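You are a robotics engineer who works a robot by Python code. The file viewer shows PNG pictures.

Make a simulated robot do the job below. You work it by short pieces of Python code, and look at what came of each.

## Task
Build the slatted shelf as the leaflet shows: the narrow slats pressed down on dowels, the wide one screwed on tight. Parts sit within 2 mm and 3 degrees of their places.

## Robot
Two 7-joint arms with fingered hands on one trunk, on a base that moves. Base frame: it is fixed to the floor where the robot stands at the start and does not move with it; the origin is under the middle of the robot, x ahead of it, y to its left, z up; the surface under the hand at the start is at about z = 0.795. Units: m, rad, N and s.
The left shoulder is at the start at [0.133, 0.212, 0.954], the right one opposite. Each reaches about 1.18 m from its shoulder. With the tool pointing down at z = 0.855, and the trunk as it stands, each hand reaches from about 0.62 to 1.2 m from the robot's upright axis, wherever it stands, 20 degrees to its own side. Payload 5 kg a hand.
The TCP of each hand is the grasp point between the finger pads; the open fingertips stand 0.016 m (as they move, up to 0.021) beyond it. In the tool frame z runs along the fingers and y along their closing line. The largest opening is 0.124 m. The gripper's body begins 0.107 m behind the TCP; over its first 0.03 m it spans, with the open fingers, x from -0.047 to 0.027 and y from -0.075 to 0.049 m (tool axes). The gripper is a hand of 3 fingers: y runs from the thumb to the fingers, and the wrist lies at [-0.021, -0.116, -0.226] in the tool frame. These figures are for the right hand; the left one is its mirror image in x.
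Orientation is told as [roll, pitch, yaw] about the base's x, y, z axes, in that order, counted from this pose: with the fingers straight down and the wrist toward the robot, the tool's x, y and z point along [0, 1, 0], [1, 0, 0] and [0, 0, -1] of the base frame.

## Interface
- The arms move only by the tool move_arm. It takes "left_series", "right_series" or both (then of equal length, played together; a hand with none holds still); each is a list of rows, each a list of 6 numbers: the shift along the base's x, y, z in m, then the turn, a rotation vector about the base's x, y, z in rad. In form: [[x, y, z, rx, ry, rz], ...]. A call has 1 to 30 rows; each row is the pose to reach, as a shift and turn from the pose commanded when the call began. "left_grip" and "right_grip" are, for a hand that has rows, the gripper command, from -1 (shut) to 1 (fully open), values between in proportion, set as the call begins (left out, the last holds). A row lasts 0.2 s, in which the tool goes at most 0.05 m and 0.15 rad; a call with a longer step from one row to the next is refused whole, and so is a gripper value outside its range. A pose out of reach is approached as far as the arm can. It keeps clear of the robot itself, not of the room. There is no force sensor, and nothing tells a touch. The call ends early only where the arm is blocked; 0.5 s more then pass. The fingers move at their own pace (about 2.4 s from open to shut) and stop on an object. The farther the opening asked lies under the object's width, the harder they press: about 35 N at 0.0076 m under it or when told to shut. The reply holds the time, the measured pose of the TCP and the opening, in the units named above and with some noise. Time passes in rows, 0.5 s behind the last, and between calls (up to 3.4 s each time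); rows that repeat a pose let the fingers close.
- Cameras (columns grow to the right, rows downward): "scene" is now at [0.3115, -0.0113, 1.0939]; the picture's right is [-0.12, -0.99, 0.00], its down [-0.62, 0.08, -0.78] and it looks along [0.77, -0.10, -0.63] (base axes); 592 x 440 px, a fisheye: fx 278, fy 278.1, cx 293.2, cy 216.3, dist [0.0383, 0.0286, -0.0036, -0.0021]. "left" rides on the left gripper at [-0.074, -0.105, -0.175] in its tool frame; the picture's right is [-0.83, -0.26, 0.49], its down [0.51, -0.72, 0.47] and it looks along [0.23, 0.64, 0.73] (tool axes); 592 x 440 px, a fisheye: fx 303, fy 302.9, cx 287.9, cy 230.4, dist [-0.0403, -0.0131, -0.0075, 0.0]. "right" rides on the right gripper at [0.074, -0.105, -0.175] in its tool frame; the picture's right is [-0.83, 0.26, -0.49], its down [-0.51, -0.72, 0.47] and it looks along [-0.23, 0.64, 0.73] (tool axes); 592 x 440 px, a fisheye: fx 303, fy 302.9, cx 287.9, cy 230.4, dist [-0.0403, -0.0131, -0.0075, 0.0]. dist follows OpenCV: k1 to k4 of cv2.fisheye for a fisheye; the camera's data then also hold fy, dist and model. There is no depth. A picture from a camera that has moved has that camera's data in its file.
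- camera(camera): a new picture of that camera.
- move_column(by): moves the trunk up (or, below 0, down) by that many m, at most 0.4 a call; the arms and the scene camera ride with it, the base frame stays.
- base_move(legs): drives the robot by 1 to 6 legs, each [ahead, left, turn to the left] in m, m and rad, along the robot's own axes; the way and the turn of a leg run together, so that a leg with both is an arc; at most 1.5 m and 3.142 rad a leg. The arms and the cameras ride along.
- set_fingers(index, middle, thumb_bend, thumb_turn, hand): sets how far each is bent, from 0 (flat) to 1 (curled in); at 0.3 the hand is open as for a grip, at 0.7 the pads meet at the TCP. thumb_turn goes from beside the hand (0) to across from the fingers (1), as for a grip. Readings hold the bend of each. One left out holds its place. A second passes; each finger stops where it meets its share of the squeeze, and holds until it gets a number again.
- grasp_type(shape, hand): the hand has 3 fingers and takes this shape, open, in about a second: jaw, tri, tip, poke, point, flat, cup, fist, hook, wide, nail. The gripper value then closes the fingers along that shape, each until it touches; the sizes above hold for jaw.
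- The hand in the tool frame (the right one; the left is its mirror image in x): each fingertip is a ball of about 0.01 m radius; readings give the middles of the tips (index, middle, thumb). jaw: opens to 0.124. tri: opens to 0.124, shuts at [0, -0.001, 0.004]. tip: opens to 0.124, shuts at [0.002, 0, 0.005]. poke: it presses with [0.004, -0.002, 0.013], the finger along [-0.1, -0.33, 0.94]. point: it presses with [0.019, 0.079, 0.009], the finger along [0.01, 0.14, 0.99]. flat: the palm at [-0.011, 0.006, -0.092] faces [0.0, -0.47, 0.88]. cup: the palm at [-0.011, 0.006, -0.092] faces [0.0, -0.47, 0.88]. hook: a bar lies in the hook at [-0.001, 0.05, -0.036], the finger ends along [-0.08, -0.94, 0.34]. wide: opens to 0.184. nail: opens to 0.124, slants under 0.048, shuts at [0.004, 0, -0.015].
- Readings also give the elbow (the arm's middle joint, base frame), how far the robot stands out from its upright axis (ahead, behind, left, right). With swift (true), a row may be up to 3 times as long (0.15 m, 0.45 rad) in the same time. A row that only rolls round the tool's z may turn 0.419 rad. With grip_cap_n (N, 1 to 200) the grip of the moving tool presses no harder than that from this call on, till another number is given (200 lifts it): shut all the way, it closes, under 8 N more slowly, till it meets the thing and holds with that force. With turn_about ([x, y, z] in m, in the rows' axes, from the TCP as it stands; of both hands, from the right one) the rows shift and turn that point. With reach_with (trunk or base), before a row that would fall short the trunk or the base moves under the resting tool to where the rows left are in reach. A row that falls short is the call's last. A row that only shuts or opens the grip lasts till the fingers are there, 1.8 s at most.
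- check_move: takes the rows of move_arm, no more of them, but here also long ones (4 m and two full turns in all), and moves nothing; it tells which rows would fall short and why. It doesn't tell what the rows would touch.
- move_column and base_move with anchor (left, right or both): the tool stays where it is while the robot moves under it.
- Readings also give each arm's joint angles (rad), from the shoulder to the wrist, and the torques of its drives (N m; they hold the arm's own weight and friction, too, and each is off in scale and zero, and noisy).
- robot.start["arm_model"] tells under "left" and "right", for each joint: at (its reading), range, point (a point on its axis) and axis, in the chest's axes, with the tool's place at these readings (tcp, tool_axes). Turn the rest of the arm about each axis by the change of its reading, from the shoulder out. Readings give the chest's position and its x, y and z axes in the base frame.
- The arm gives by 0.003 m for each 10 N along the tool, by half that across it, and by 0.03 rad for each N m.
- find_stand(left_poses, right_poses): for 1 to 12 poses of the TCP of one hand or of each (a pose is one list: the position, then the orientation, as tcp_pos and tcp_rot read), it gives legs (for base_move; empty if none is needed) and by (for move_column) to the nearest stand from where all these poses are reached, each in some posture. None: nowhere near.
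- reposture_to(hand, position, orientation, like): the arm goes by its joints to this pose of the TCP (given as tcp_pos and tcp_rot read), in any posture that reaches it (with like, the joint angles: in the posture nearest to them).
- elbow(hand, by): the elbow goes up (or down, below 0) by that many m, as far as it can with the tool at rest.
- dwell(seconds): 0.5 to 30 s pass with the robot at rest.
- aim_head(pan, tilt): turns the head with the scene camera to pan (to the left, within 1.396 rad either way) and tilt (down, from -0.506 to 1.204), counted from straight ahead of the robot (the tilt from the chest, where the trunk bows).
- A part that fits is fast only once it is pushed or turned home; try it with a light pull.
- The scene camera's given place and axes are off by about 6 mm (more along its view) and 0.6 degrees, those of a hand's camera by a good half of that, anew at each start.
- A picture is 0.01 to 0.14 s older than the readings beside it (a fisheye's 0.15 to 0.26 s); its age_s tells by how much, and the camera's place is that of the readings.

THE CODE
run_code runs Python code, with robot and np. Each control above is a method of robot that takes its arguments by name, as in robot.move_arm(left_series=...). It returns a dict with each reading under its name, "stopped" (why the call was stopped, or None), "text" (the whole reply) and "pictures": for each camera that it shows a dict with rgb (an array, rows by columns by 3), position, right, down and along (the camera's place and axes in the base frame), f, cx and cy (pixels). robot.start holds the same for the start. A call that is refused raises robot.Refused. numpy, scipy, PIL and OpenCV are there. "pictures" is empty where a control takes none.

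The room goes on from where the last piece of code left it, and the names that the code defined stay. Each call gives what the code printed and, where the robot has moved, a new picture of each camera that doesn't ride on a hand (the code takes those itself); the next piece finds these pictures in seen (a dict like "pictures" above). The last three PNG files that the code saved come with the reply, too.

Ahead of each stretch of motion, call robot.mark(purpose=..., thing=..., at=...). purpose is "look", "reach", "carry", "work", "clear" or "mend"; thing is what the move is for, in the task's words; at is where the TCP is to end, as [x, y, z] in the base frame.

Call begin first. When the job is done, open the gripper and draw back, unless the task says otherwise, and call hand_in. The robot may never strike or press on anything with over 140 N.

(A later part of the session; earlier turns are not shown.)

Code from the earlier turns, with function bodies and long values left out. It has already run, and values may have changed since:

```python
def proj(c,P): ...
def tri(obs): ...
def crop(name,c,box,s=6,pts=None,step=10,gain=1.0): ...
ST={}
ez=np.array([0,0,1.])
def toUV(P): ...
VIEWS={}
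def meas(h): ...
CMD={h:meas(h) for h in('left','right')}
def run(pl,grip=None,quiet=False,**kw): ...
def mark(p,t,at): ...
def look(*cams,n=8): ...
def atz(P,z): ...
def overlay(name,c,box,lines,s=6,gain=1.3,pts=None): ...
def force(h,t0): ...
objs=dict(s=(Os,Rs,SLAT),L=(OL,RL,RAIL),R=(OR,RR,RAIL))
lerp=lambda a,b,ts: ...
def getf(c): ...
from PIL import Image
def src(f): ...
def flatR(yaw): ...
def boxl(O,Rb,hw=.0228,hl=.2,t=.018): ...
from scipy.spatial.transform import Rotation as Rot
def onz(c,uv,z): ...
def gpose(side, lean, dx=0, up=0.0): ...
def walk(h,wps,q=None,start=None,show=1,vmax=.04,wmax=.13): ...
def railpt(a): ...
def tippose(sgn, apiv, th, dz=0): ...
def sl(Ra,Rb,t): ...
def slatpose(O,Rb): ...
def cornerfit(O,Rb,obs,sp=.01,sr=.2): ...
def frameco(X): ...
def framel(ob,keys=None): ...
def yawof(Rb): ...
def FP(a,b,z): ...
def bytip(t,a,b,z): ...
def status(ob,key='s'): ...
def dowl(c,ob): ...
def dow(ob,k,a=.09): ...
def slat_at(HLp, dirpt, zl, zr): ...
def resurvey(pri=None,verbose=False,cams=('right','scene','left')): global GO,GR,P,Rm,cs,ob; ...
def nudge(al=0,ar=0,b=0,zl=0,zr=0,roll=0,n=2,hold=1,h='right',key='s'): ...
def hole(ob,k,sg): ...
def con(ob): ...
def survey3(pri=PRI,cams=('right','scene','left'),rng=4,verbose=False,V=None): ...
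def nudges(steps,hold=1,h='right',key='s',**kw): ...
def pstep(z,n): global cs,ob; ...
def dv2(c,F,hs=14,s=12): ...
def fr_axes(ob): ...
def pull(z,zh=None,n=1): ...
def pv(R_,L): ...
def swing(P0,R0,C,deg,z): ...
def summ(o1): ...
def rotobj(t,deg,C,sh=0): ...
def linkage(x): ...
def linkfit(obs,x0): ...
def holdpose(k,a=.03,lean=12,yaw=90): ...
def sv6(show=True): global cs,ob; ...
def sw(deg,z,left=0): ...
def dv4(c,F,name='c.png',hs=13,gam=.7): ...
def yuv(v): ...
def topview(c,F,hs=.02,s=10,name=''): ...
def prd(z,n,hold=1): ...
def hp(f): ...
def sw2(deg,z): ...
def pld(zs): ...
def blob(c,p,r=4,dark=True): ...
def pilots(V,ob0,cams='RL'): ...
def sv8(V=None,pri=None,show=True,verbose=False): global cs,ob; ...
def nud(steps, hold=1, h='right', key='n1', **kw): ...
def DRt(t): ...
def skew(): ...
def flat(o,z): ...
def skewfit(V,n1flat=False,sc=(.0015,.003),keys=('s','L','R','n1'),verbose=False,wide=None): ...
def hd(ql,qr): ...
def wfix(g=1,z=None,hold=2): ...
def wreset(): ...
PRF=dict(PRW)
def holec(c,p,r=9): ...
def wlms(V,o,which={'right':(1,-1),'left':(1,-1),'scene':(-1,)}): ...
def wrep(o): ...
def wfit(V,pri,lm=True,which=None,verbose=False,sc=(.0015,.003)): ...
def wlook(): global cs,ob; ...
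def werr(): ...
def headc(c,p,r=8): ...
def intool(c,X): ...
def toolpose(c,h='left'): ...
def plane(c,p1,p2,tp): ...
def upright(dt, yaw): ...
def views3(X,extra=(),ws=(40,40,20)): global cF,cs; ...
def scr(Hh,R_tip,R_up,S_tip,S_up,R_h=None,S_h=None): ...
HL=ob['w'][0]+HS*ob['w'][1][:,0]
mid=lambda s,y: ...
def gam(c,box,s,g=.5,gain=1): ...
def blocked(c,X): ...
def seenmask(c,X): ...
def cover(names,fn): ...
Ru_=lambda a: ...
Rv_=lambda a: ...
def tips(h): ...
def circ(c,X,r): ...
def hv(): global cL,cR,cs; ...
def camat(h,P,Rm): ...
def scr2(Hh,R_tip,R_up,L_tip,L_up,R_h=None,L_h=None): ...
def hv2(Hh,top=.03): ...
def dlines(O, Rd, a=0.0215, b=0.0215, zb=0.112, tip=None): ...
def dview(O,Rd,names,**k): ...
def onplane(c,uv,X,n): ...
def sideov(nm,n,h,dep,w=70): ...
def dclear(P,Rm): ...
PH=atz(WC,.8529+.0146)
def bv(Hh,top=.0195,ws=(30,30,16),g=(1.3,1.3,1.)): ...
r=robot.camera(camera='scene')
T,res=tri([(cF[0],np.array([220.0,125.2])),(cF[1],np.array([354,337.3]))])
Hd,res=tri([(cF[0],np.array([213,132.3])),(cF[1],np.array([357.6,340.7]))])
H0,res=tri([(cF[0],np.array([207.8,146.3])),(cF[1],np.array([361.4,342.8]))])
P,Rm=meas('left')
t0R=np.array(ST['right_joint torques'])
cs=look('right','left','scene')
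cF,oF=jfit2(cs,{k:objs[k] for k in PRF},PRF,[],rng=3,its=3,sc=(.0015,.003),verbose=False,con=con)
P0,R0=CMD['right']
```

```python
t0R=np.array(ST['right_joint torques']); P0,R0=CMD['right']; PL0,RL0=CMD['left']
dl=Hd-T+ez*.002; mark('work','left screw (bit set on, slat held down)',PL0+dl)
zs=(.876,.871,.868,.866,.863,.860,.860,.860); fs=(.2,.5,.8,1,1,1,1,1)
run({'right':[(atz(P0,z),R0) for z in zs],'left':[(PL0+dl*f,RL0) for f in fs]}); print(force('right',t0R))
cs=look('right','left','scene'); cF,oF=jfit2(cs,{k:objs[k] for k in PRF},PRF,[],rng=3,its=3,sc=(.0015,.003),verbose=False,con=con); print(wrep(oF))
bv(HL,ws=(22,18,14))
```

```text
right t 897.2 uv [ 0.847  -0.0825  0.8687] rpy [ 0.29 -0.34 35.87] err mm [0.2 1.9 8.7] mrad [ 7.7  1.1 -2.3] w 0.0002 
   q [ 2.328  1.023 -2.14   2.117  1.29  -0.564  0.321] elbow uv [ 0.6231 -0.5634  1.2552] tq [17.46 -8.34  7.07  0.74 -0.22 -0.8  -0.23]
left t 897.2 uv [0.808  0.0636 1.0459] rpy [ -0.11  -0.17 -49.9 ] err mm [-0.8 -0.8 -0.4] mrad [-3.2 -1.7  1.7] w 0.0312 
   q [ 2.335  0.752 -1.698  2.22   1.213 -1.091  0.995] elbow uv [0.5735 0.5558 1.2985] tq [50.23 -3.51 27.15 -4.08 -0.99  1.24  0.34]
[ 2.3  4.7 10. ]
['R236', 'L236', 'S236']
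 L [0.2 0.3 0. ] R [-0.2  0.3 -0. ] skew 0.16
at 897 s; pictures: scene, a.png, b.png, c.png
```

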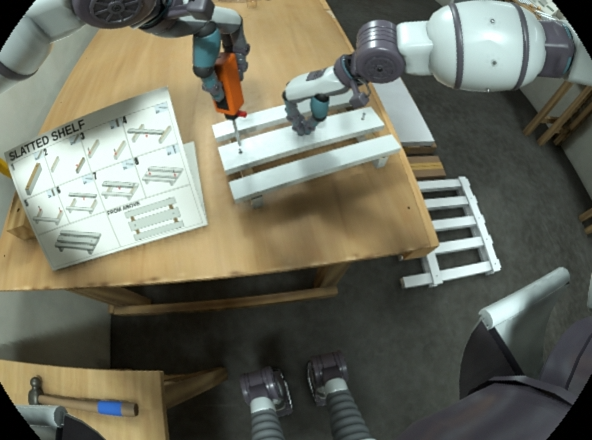

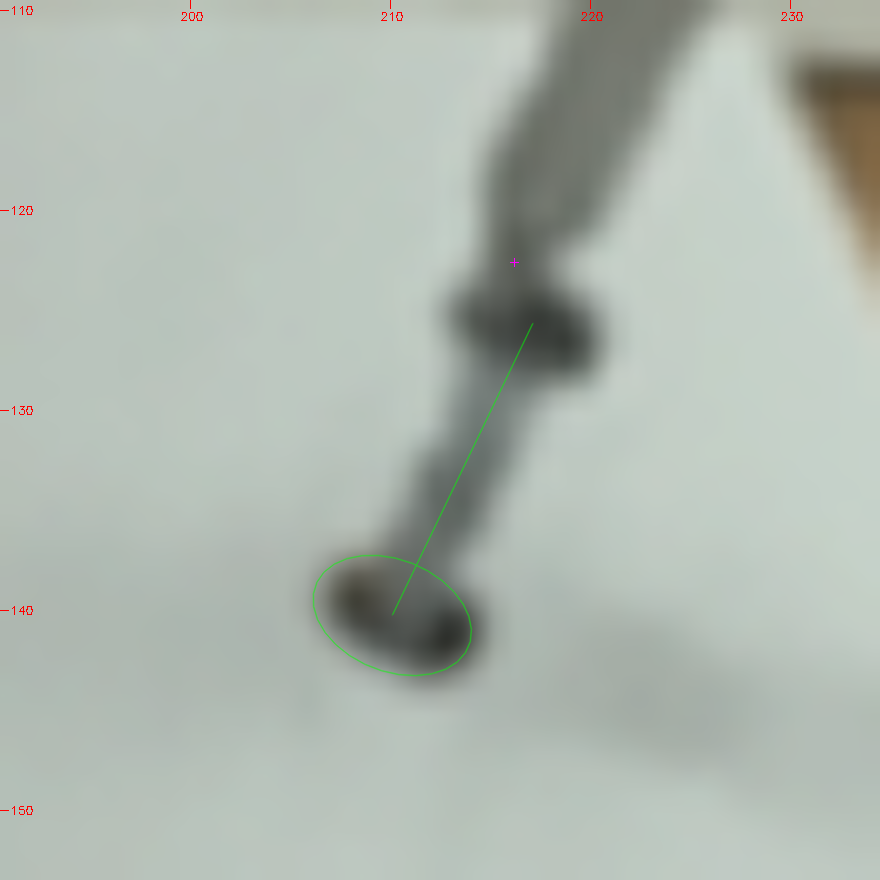

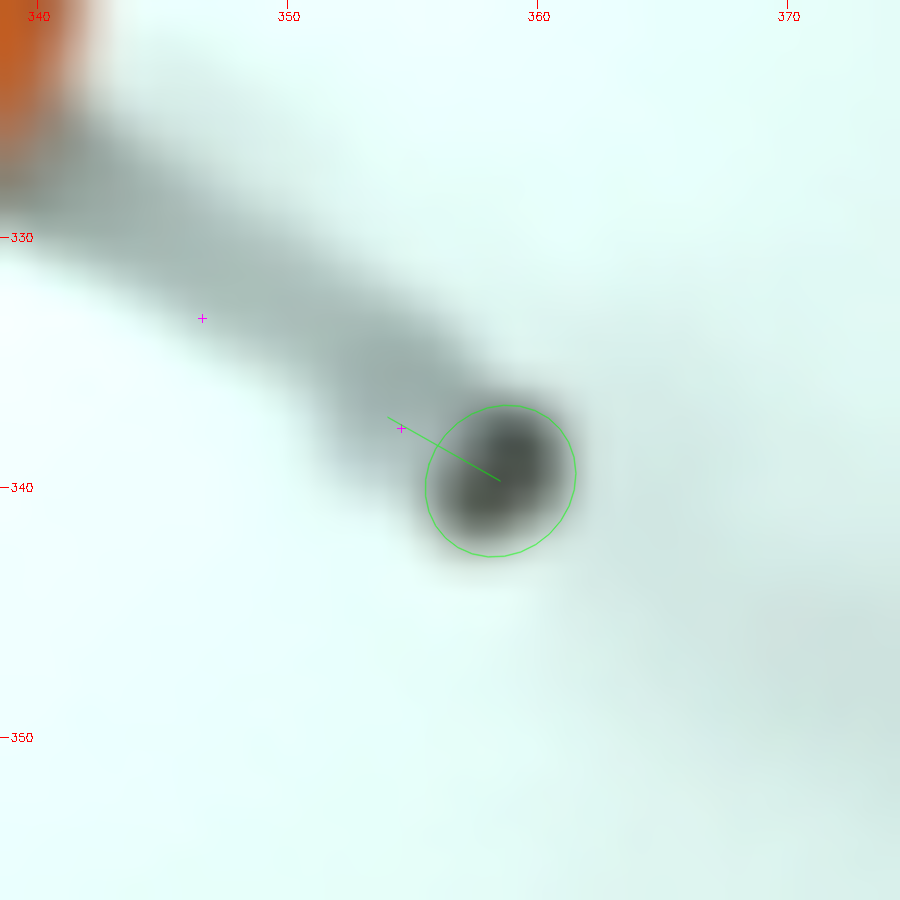

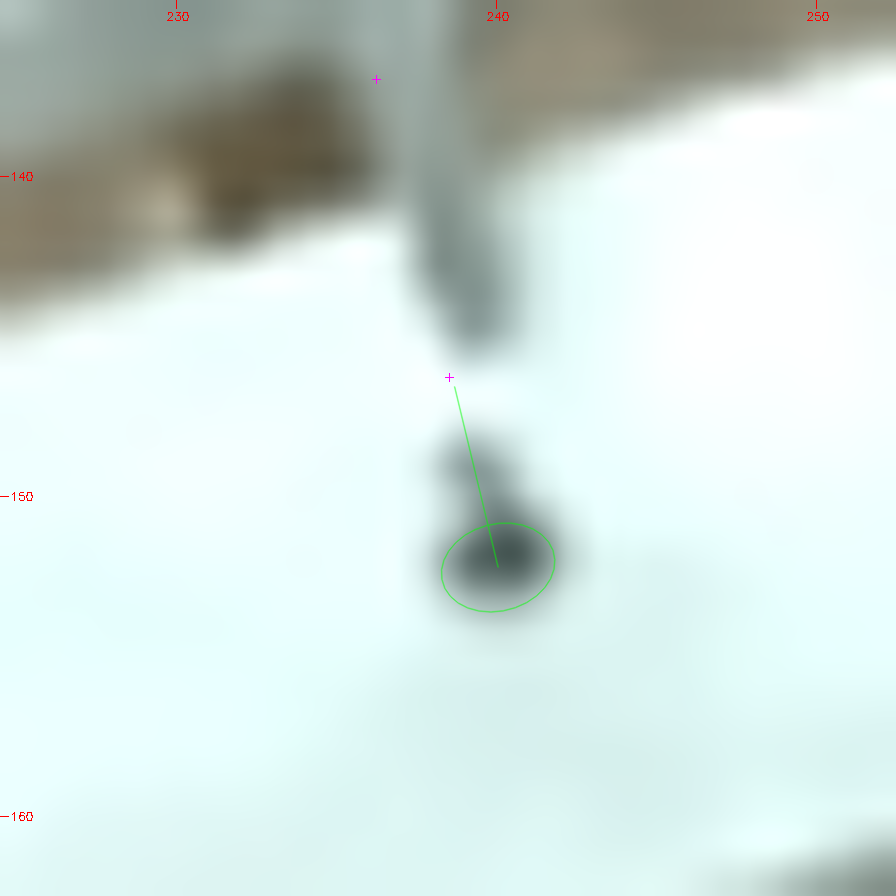

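```python
ims=[]
for n in('L232','L233','L234','L235','L236'):
    st=VIEWS[n]['st']; print(n,st['clock'],st['left_width'],st['left_fingertips'],st['left_bend'])
for n in('L232','L234','L236'): ims.append(crop(None,VIEWS[n],(230,210,370,370),4,gain=1.3))
Image.fromarray(np.hstack(ims)).save('a.png')
ims=[crop(None,VIEWS[n],(195,25,265,160),7,gain=1.2) for n in('S234','S236')]; Image.fromarray(np.hstack(ims)).save('b.png')
crop('c.png',cF[0],(170,0,330,160),6,gain=1.2);
```

```text
L232 876.5 0.0342 [[-0.0078, 0.0271, 0.0047], [0.016, 0.0276, 0.0041], [-0.0005, -0.028, 0.002]] [0.59, 0.59, 0.58, 1.0]
L233 879.0 0.0334 [[-0.0078, 0.0271, 0.0047], [0.0148, 0.0291, 0.0041], [-0.0005, -0.028, 0.002]] [0.59, 0.58, 0.58, 1.0]
L234 884.9 0.0325 [[-0.0078, 0.0271, 0.0047], [0.0159, 0.0283, 0.0049], [-0.0005, -0.028, 0.002]] [0.59, 0.58, 0.58, 1.0]
L235 890.7 0.0325 [[-0.0078, 0.0271, 0.0047], [0.0159, 0.0283, 0.0049], [-0.0005, -0.028, 0.002]] [0.59, 0.58, 0.58, 1.0]
L236 897.2 0.0312 [[-0.0095, 0.0261, 0.0051], [0.0155, 0.0275, 0.005], [-0.0013, -0.029, 0.0051]] [0.59, 0.59, 0.58, 1.0]
at 897 s; pictures: a.png, b.png, c.png
```

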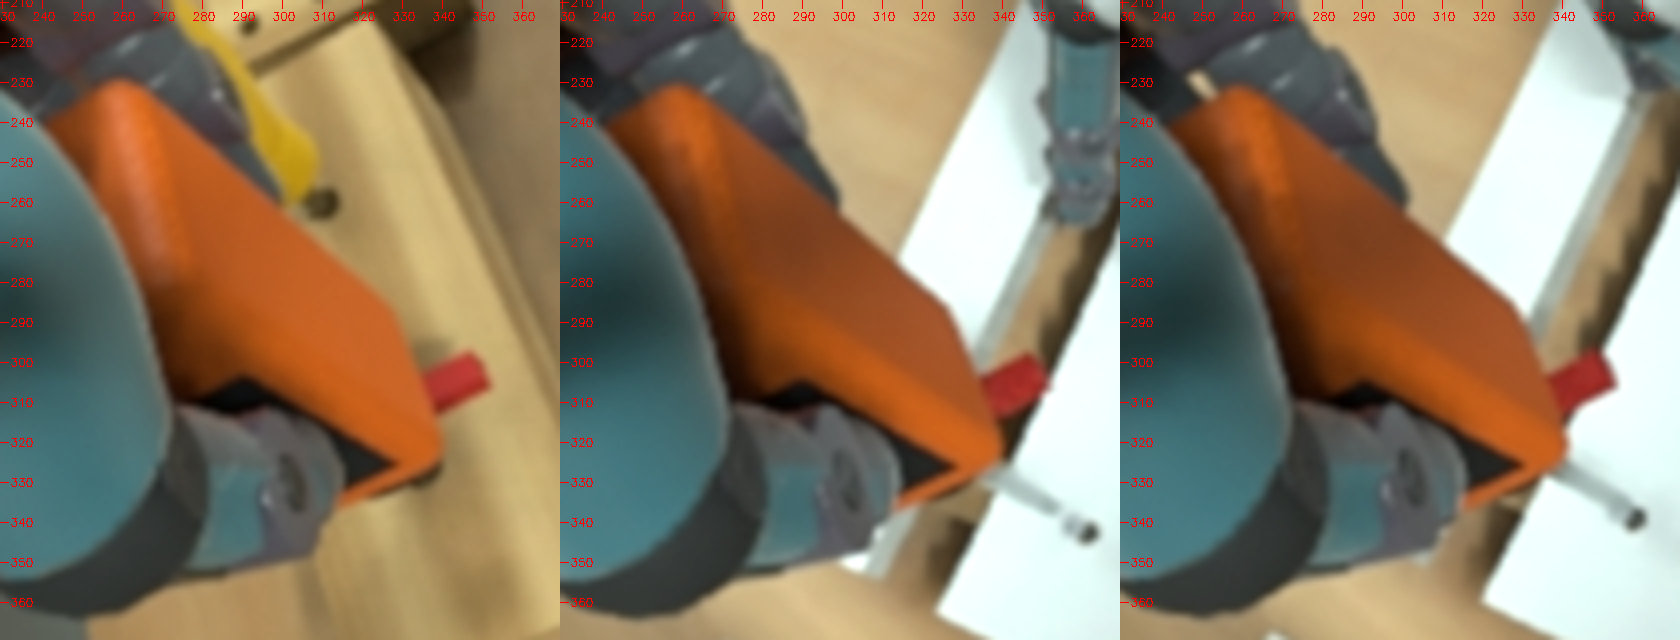

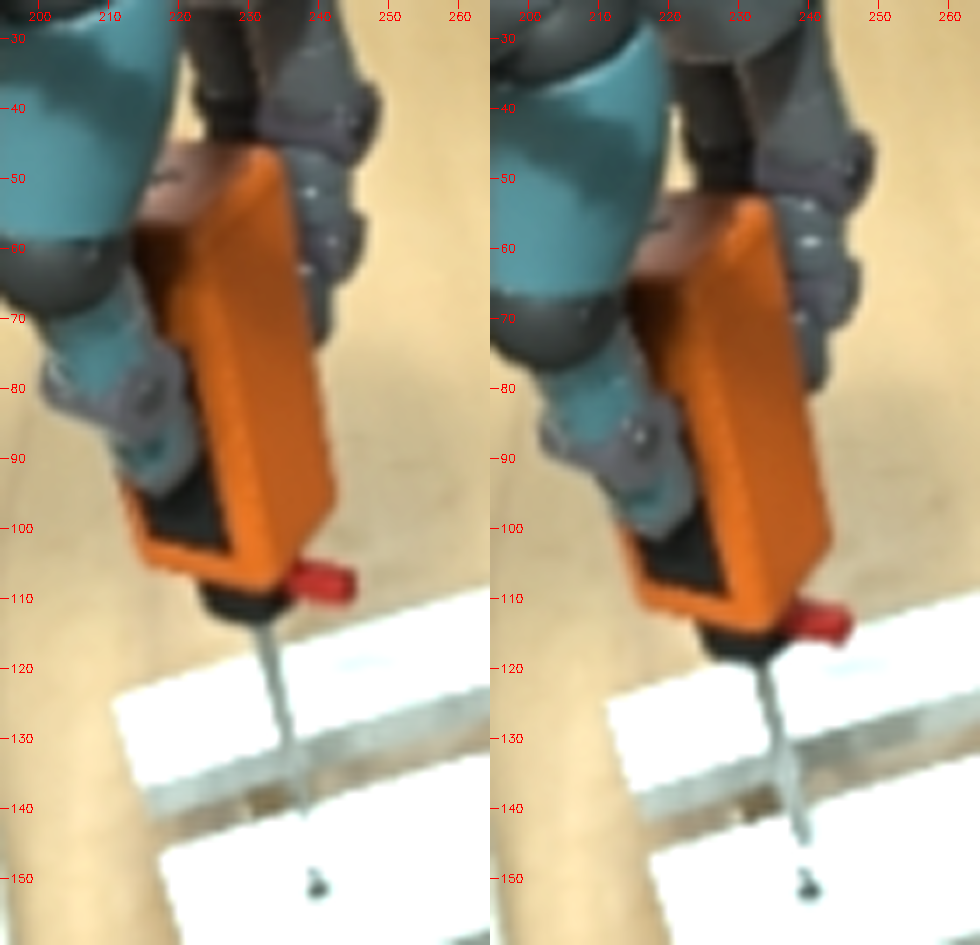

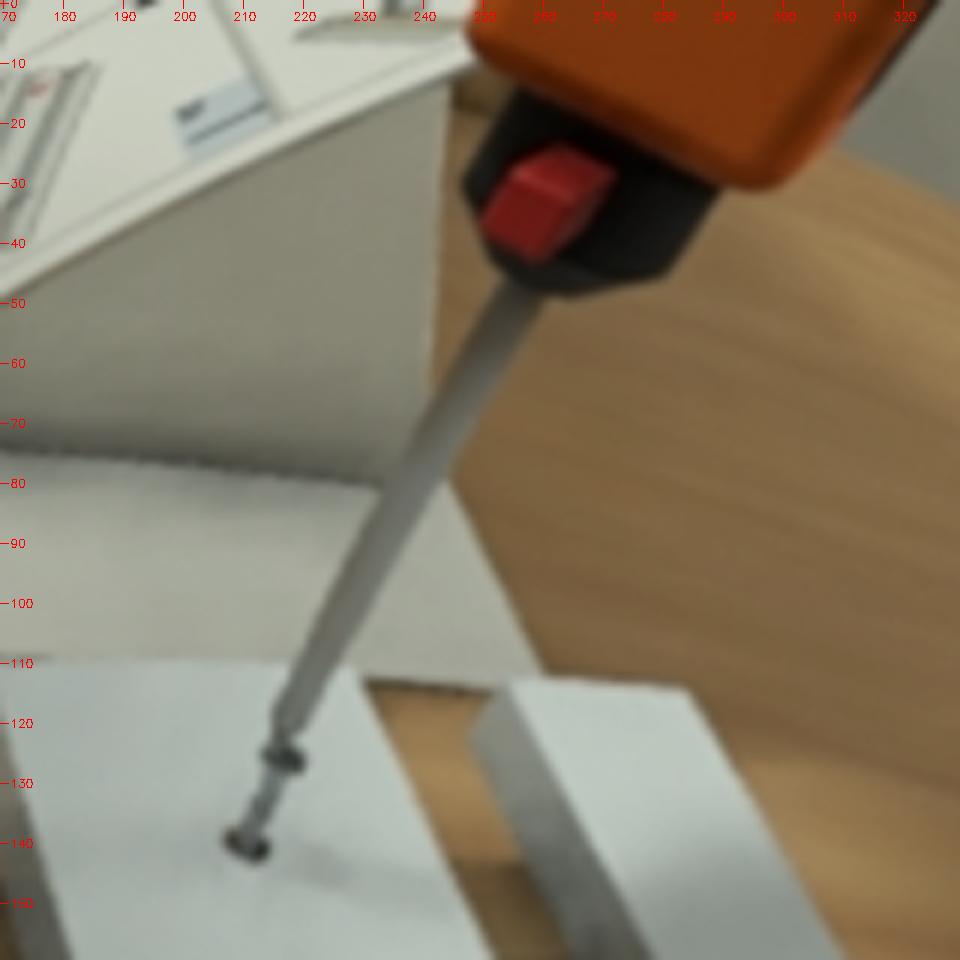

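```python
T,res=tri([(cF[0],np.array([215.7,123.6])),(cF[1],np.array([356.0,335.7]))]); print('tip',toUV(T-HL)*1e3,res,proj(cF[2],T[None]))
Hd,res=tri([(cF[0],np.array([216.6,125.8])),(cF[1],np.array([354.3,337.4]))]); print('head',toUV(Hd-HL)*1e3,res,proj(cF[2],Hd[None]))
H0,res=tri([(cF[0],np.array([210.6,140.4])),(cF[1],np.array([358.3,339.7]))]); print('hole',toUV(H0-HL)*1e3,res)
P,Rm=meas('left'); print((T-P)@Rm)
def bitl(T,top):
    d=top-T; d/=np.linalg.norm(d); return d
def bitov(T,Hd,ws=(26,16,14),d=None):
    P,Rm=meas('left'); d=bitl(T,P+Rm@np.array([.002,0,0])) if d is None else d
    for c,nm,w in zip(cF,'abc',ws):
        s=np.cross(d,T-c['position']); s/=np.linalg.norm(s)
        L=[np.array([T+d*.08+s*.003,T+d*.007+s*.003,T+s*.0006,T-s*.0006,T+d*.007-s*.003,T+d*.08-s*.003]),Hd+.0035*np.array([[np.cos(t),np.sin(t),0] for t in np.linspace(0,6.3,30)])]
        m=proj(c,(T+d*.008)[None])[0].round().astype(int); overlay(nm+'.png',c,(m[0]-w,m[1]-w,m[0]+w,m[1]+w),L,s=900//(2*w),gain=1.15 if nm=='a' else 1.)
bitov(T,Hd)
```

```text
tip [-2.977  -3.0606 24.2833] [array([ 0.4, -0. ]), array([0.2, 0.2])] [[239.7926 146.0104]]
head [-0.4082 -0.0024 19.2344] [array([ 0., -0.]), array([0., 0.])] [[238.7295 146.7983]]
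hole [ 0.4674  0.1314 -0.2548] [array([-0.1,  0. ]), array([-0.1, -0.1])]
[-0.0007 -0.0007  0.1687]
at 897 s; pictures: a.png, b.png, c.png
```

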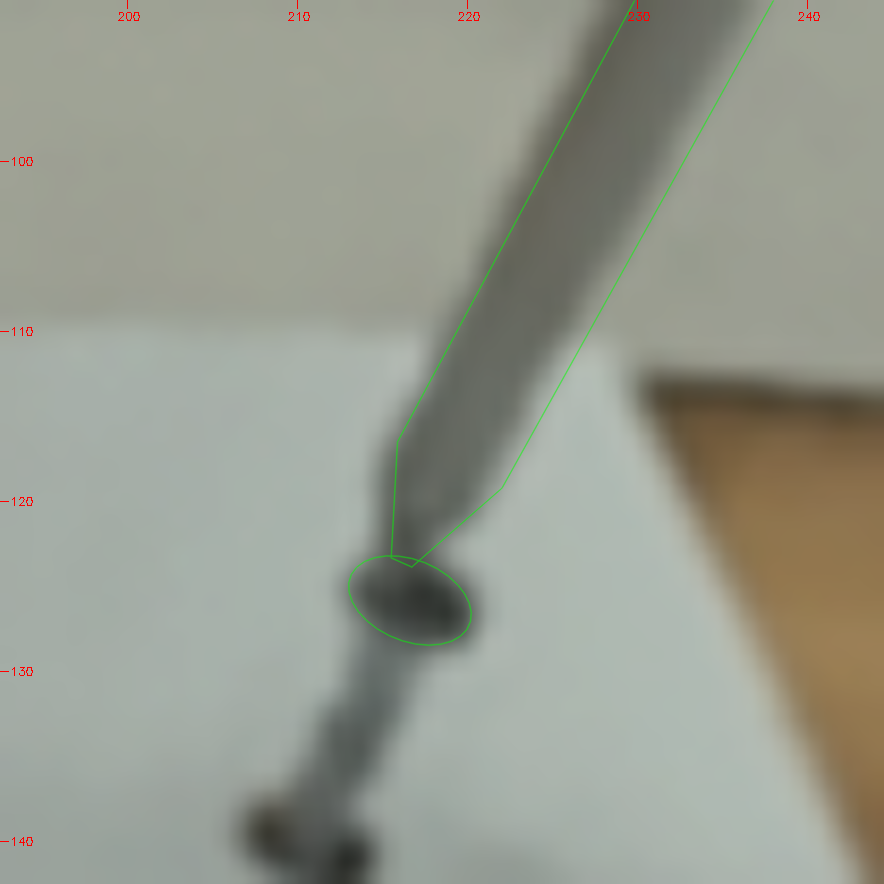

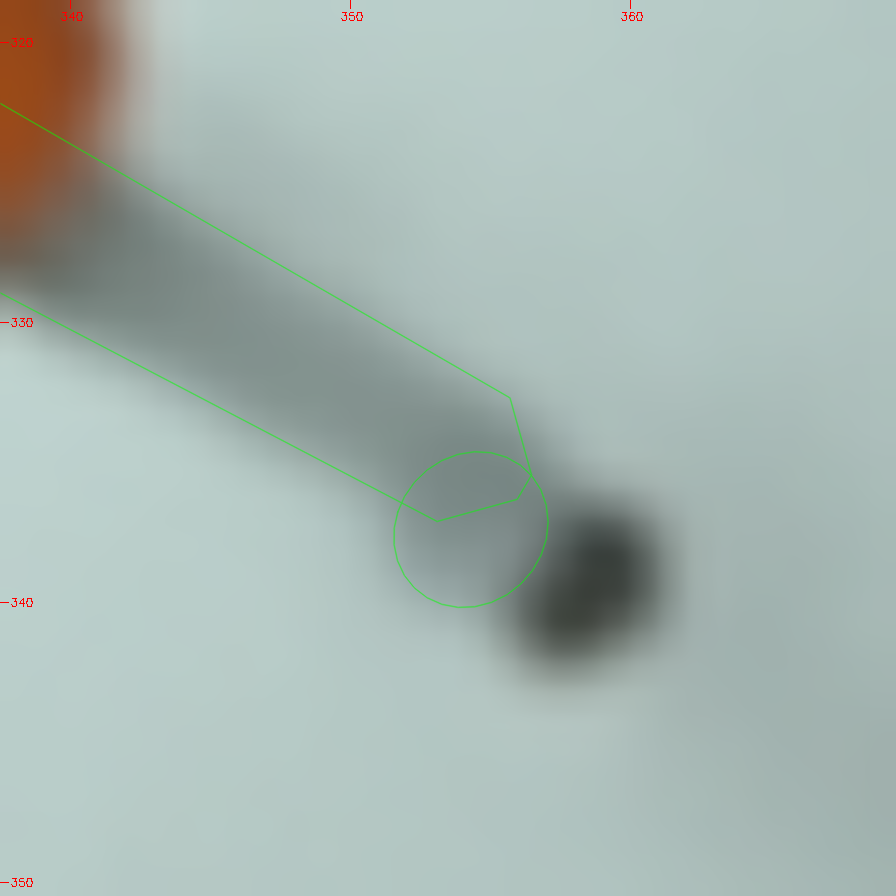

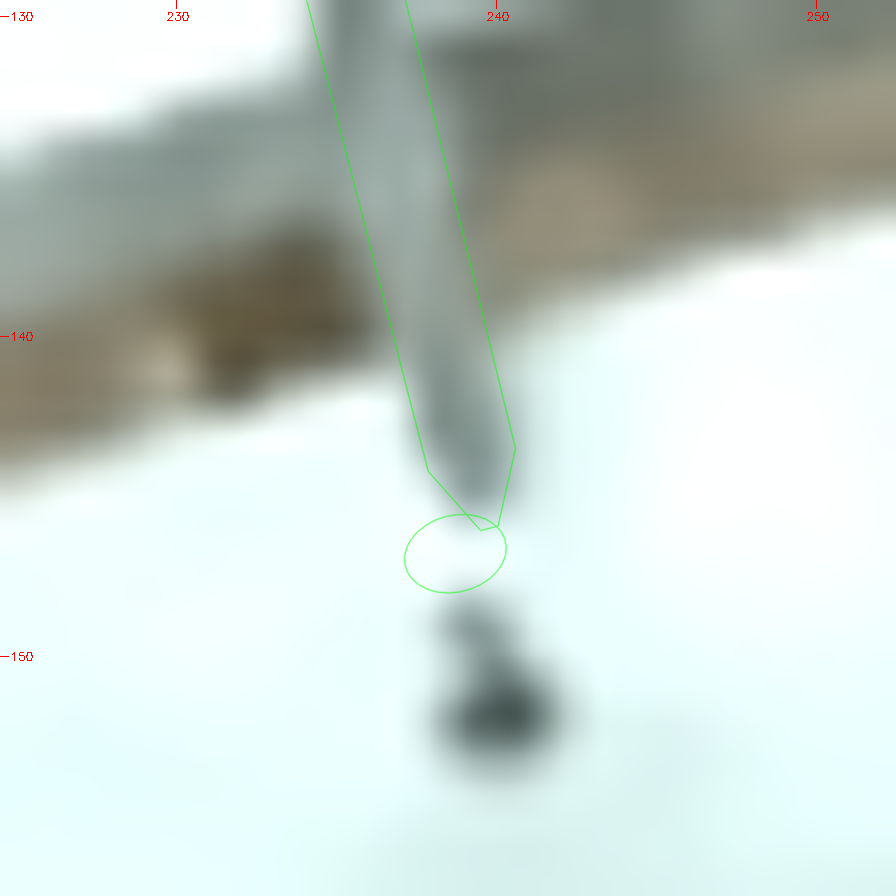

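```python
T,res=tri([(cF[0],np.array([215.1,123.5])),(cF[1],np.array([355.7,336.0]))]); print('tip',toUV(T-HL)*1e3,res)
P,Rm=meas('left'); BT=(T-P)@Rm; print(BT)
PL0,RL0=CMD['left']; dl=(Hd-T)*[1,1,0]-ez*.003
run({'left':[(PL0+dl*np.array(f),RL0) for f in([.6,.6,.2],[1,1,.6],[1,1,1],[1,1,1],[1,1,1])]})
def lk():
    global cs,cF,oF
    cs=look('right','left','scene'); cF,oF=jfit2(cs,{k:objs[k] for k in PRF},PRF,[],rng=3,its=3,sc=(.0015,.003),verbose=False,con=con); print(wrep(oF),ST['left_width'])
lk(); P,Rm=meas('left'); print(toUV(P+Rm@BT-HL)*1e3); bitov(P+Rm@BT,Hd)
```

```text
tip [-3.0758 -2.5315 23.9125] [array([ 0.7, -0. ]), array([0.4, 0.3])]
[-0.0002 -0.001   0.1691]
left t 898.3 uv [0.8115 0.0664 1.0436] rpy [ -0.11  -0.17 -49.9 ] err mm [ 0.1 -0.5  0.3] mrad [-3.2 -1.7  1.7] w 0.0312 
   q [ 2.33   0.757 -1.698  2.215  1.21  -1.087  0.984] elbow uv [0.5762 0.5587 1.294 ] tq [51.54 -3.84 27.66 -3.57 -1.04  1.15  0.38]
['R237', 'L237', 'S237']
 L [0.2 0.3 0. ] R [-0.1  0.3 -0. ] skew 0.18 0.0312
[ 0.4241  0.2847 21.6125]
at 898 s; pictures: scene, a.png, b.png, c.png
```

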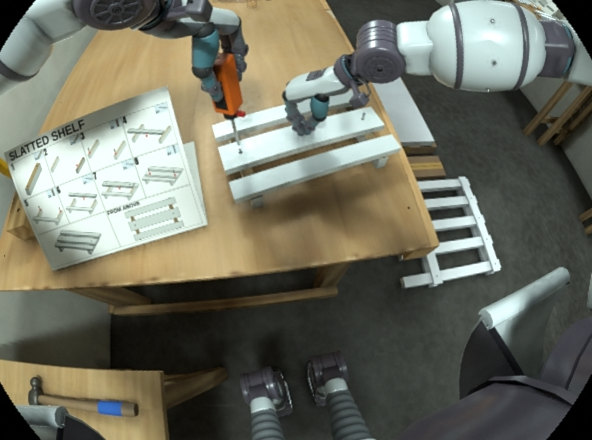

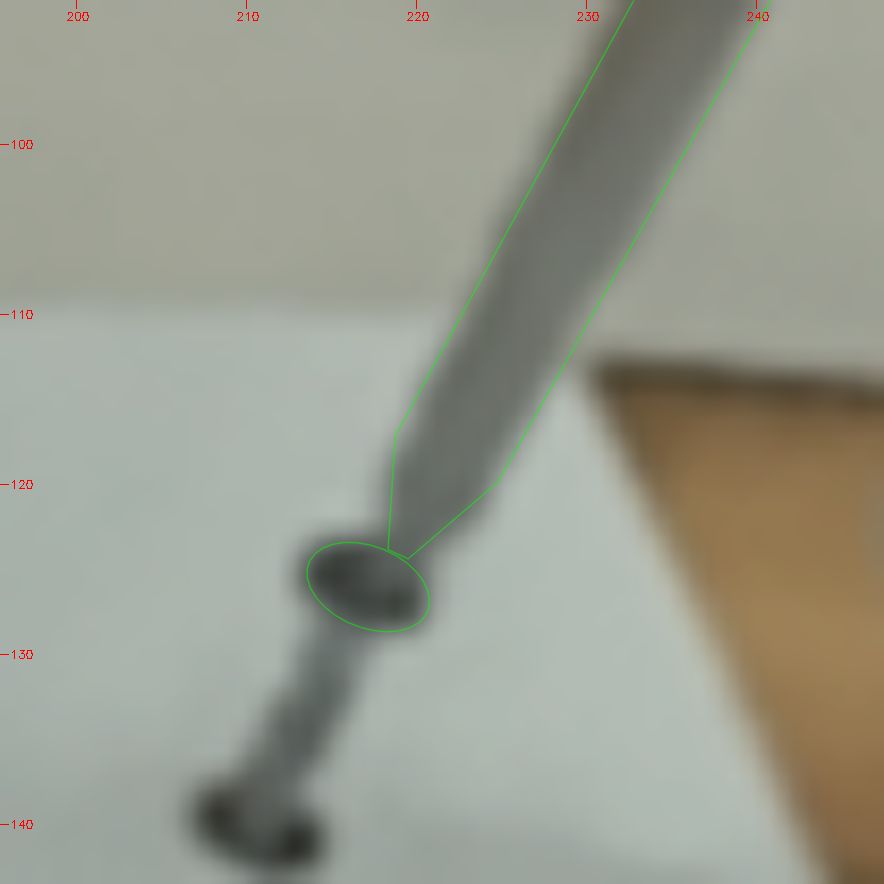

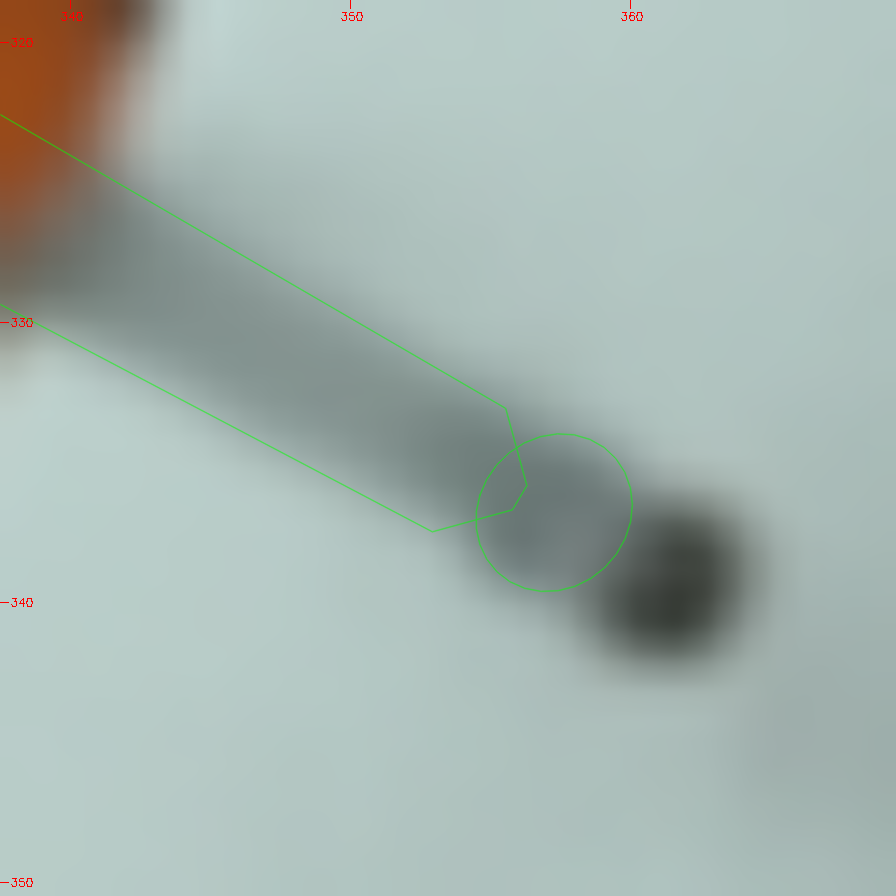

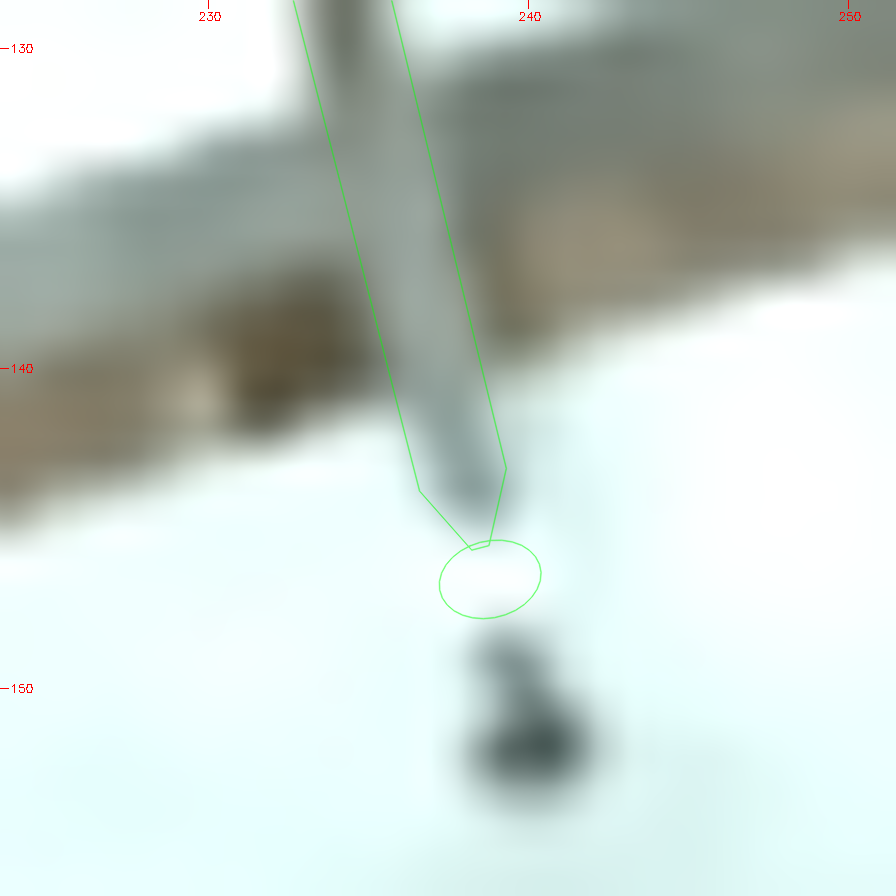

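```python
t0L=np.array(ST['left_joint torques']); PL0,RL0=CMD['left']; PLA=meas('left')[0]
mark('work','left screw (driven in)',PL0-ez*.025)
run({'left':[(PL0-ez*z,RL0) for z in(.002,.004,.006,.008,.009,.009,.009)]}); print(force('left',t0L),ST['left_fingertips'])
lk(); P,Rm=meas('left'); print(toUV(P+Rm@BT-HL)*1e3); bitov(P+Rm@BT,Hd)
crop('c.png',cF[0],(170,0,330,160),6,gain=1.2);
```

```text
left t 899.8 uv [0.8116 0.0667 1.0394] rpy [ -0.23  -0.29 -49.73] err mm [ 0.2 -0.2  5.1] mrad [-5.9 -2.6  4.7] w 0.0318 
   q [ 2.32   0.756 -1.7    2.213  1.197 -1.086  0.988] elbow uv [0.578  0.5583 1.2878] tq [42.03 -4.48 19.24 -2.41 -0.46  0.22  0.18]
[-2.8  1.6 17.6] [[-0.0095, 0.0261, 0.0051], [0.0155, 0.0275, 0.005], [-0.0022, -0.0276, 0.004]]
['R238', 'L238', 'S238']
 L [0.2 0.3 0. ] R [-0.2  0.3 -0. ] skew 0.18 0.0318
[ 0.6773  0.0862 17.4132]
at 902 s; pictures: scene, a.png, b.png, c.png
```

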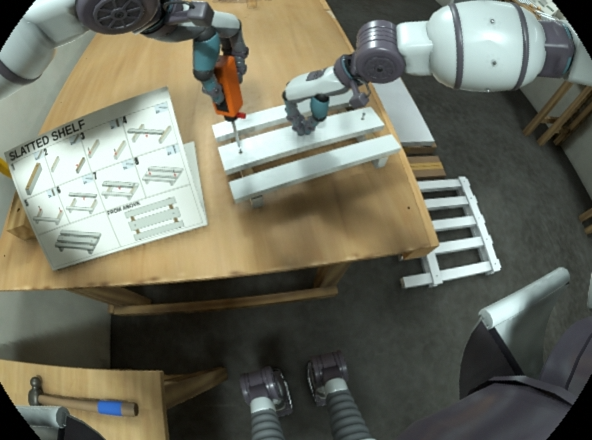

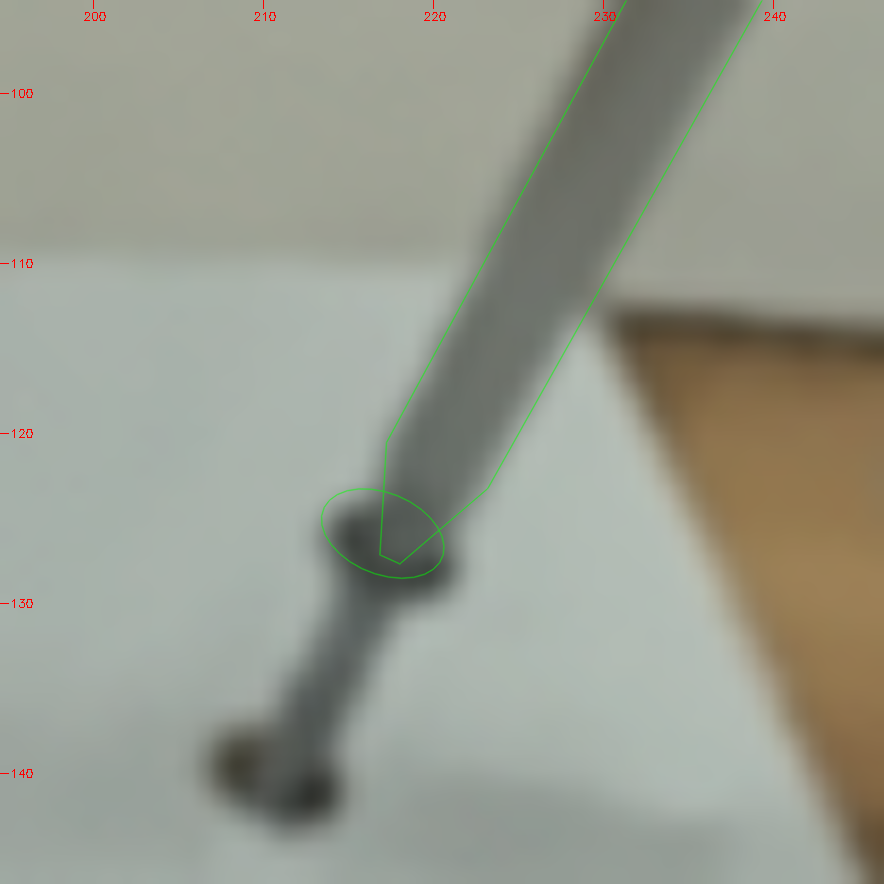

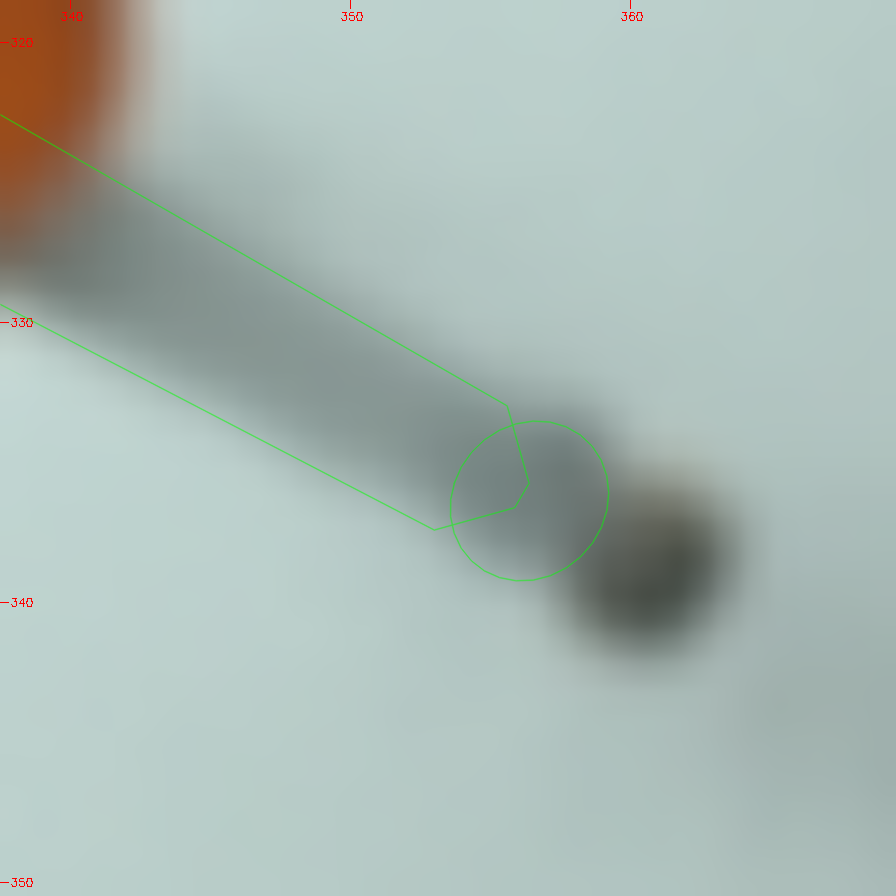

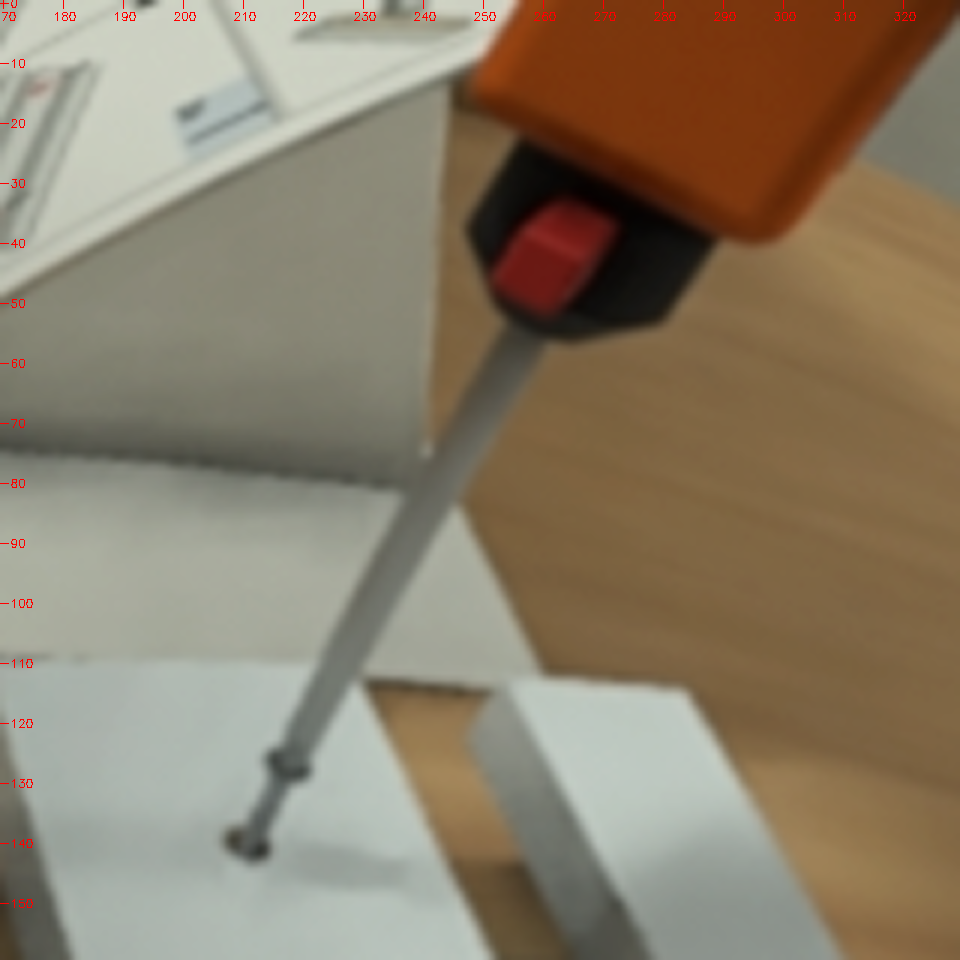

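```python
prev=cs; lk()
print(toUV(np.array(cs[1]['position'])-np.array(prev[1]['position']))*1e3)
ims=[crop(None,VIEWS[n],(198,108,236,150),12,gain=1.3) for n in('R237','R238',cs[0]['name'])]; Image.fromarray(np.hstack(ims)).save('a.png')
ims=[crop(None,VIEWS[n],(235,10,305,65),7,gain=2.2) for n in('R237','R238',cs[0]['name'])]; Image.fromarray(np.hstack(ims)).save('b.png')
```

```text
['R239', 'L239', 'S239']
 L [0.2 0.3 0. ] R [-0.1  0.3 -0. ] skew 0.17 0.0318
[ 0.0375 -0.0927 -0.35  ]
at 903 s; pictures: a.png, b.png
```

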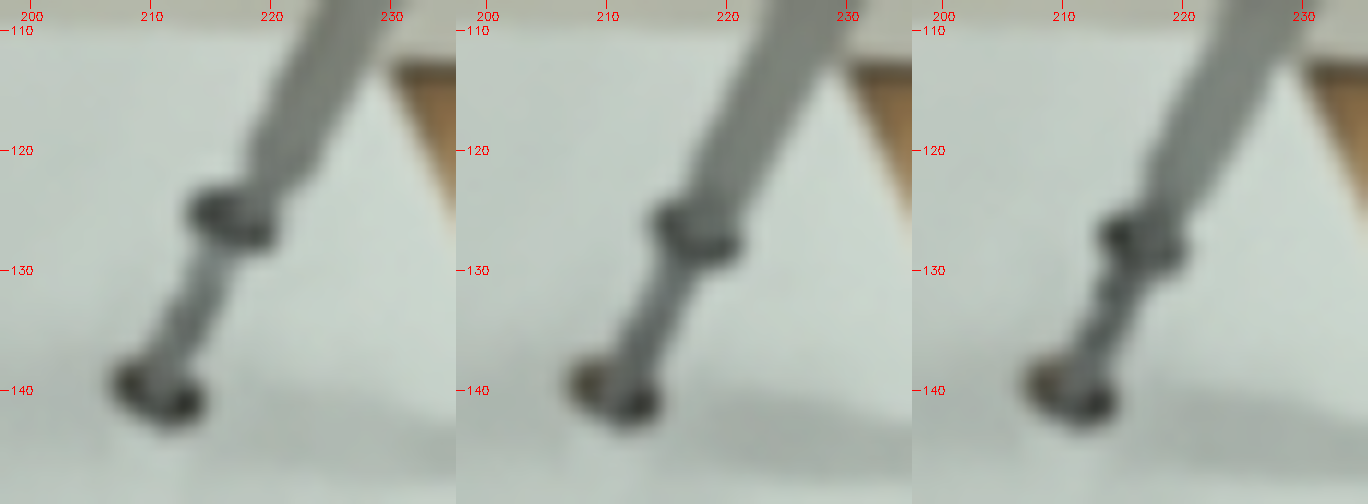

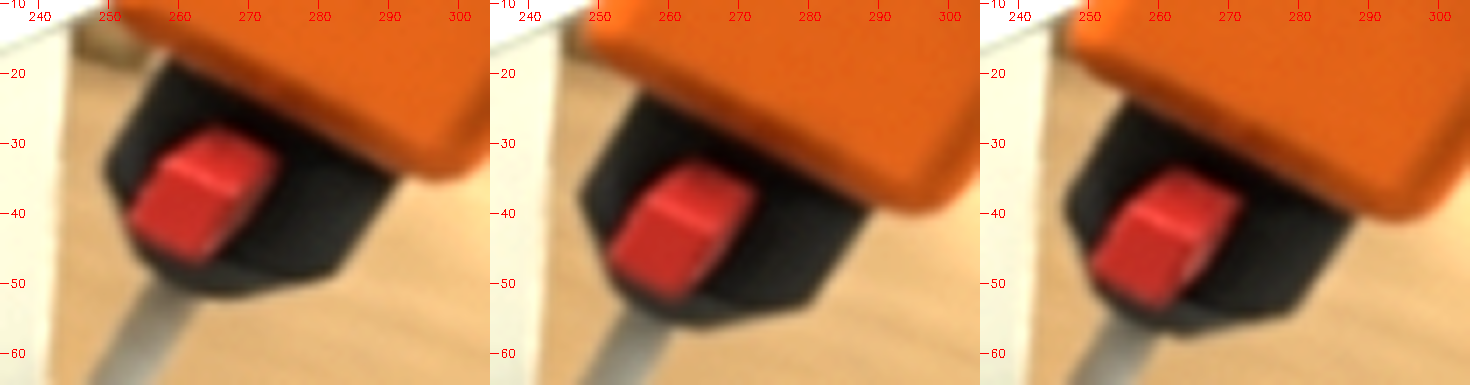

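```python
def feed(dz,n,hold=0):
    Pc,Rc=CMD['left']; r=run({'left':[(Pc-ez*dz*(i+1)/n,Rc) for i in range(n)]+[(Pc-ez*dz,Rc)]*hold},quiet=True)
    P,Rm=meas('left'); print('t',ST['clock'],'tip',np.round(toUV(P+Rm@BT-HL)*1e3,1),'lag %.1f'%((P[2]-CMD['left'][0][2])*1e3),'F',force('left',t0L),'mrad',np.round(1000*toUV(Rot.from_matrix(Rm@Rc.T).as_rotvec()),1),'w',ST['left_width'],'tq567',ST['left_joint torques'][4:],r['stopped'])
    return P[2]-CMD['left'][0][2]
feed(.005,4,1)
lk()
ims=[crop(None,VIEWS[n],(198,108,236,150),12,gain=1.3) for n in('R237','R239',cs[0]['name'])]; Image.fromarray(np.hstack(ims)).save('a.png')
```

```text
t 904.2 tip [ 0.4 -0.2 15.3] lag 8.0 F [-4.2  2.9 24.5] mrad [-3.6 -2.6  7.7] w 0.032 tq567 [-0.07, 0.04, 0.09] None
['R240', 'L240', 'S240']
 L [0.1 0.2 0. ] R [-0.3  0.2 -0. ] skew 0.21 0.032
at 907 s; pictures: scene, a.png
```

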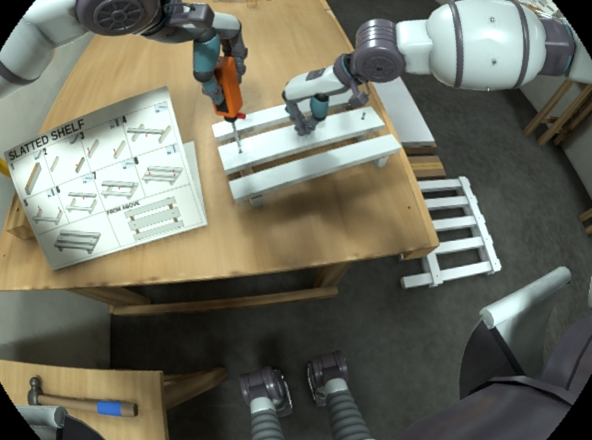

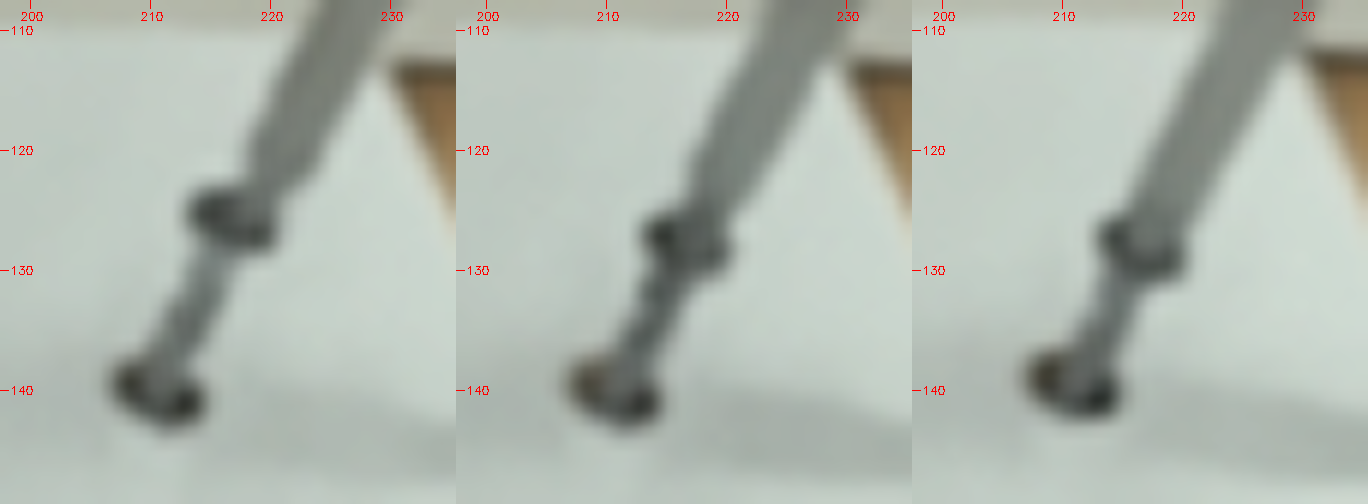

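```python
lag=feed(.004,10)
lag=feed(float(np.clip(.010-lag,0.0005,.005)),10)
lk()
ims=[crop(None,VIEWS[n],(198,108,236,150),12,gain=1.3) for n in('R239','R240',cs[0]['name'])]; Image.fromarray(np.hstack(ims)).save('a.png')
```

```text
t 911.2 tip [-0.9  0.4 12. ] lag 8.7 F [-3.   2.3 23.5] mrad [-5.9 -4.8  8.7] w 0.032 tq567 [0.1, 0.11, -0.02] None
t 913.6 tip [-0.7 -0.7  9.3] lag 7.3 F [-3.   2.3 23.2] mrad [-5.4 -3.9 10.7] w 0.0318 tq567 [0.04, 0.01, -0.03] None
['R241', 'L241', 'S241']
 L [0.  0.2 0. ] R [-0.2  0.2 -0. ] skew 0.17 0.0318
at 916 s; pictures: scene, a.png
```

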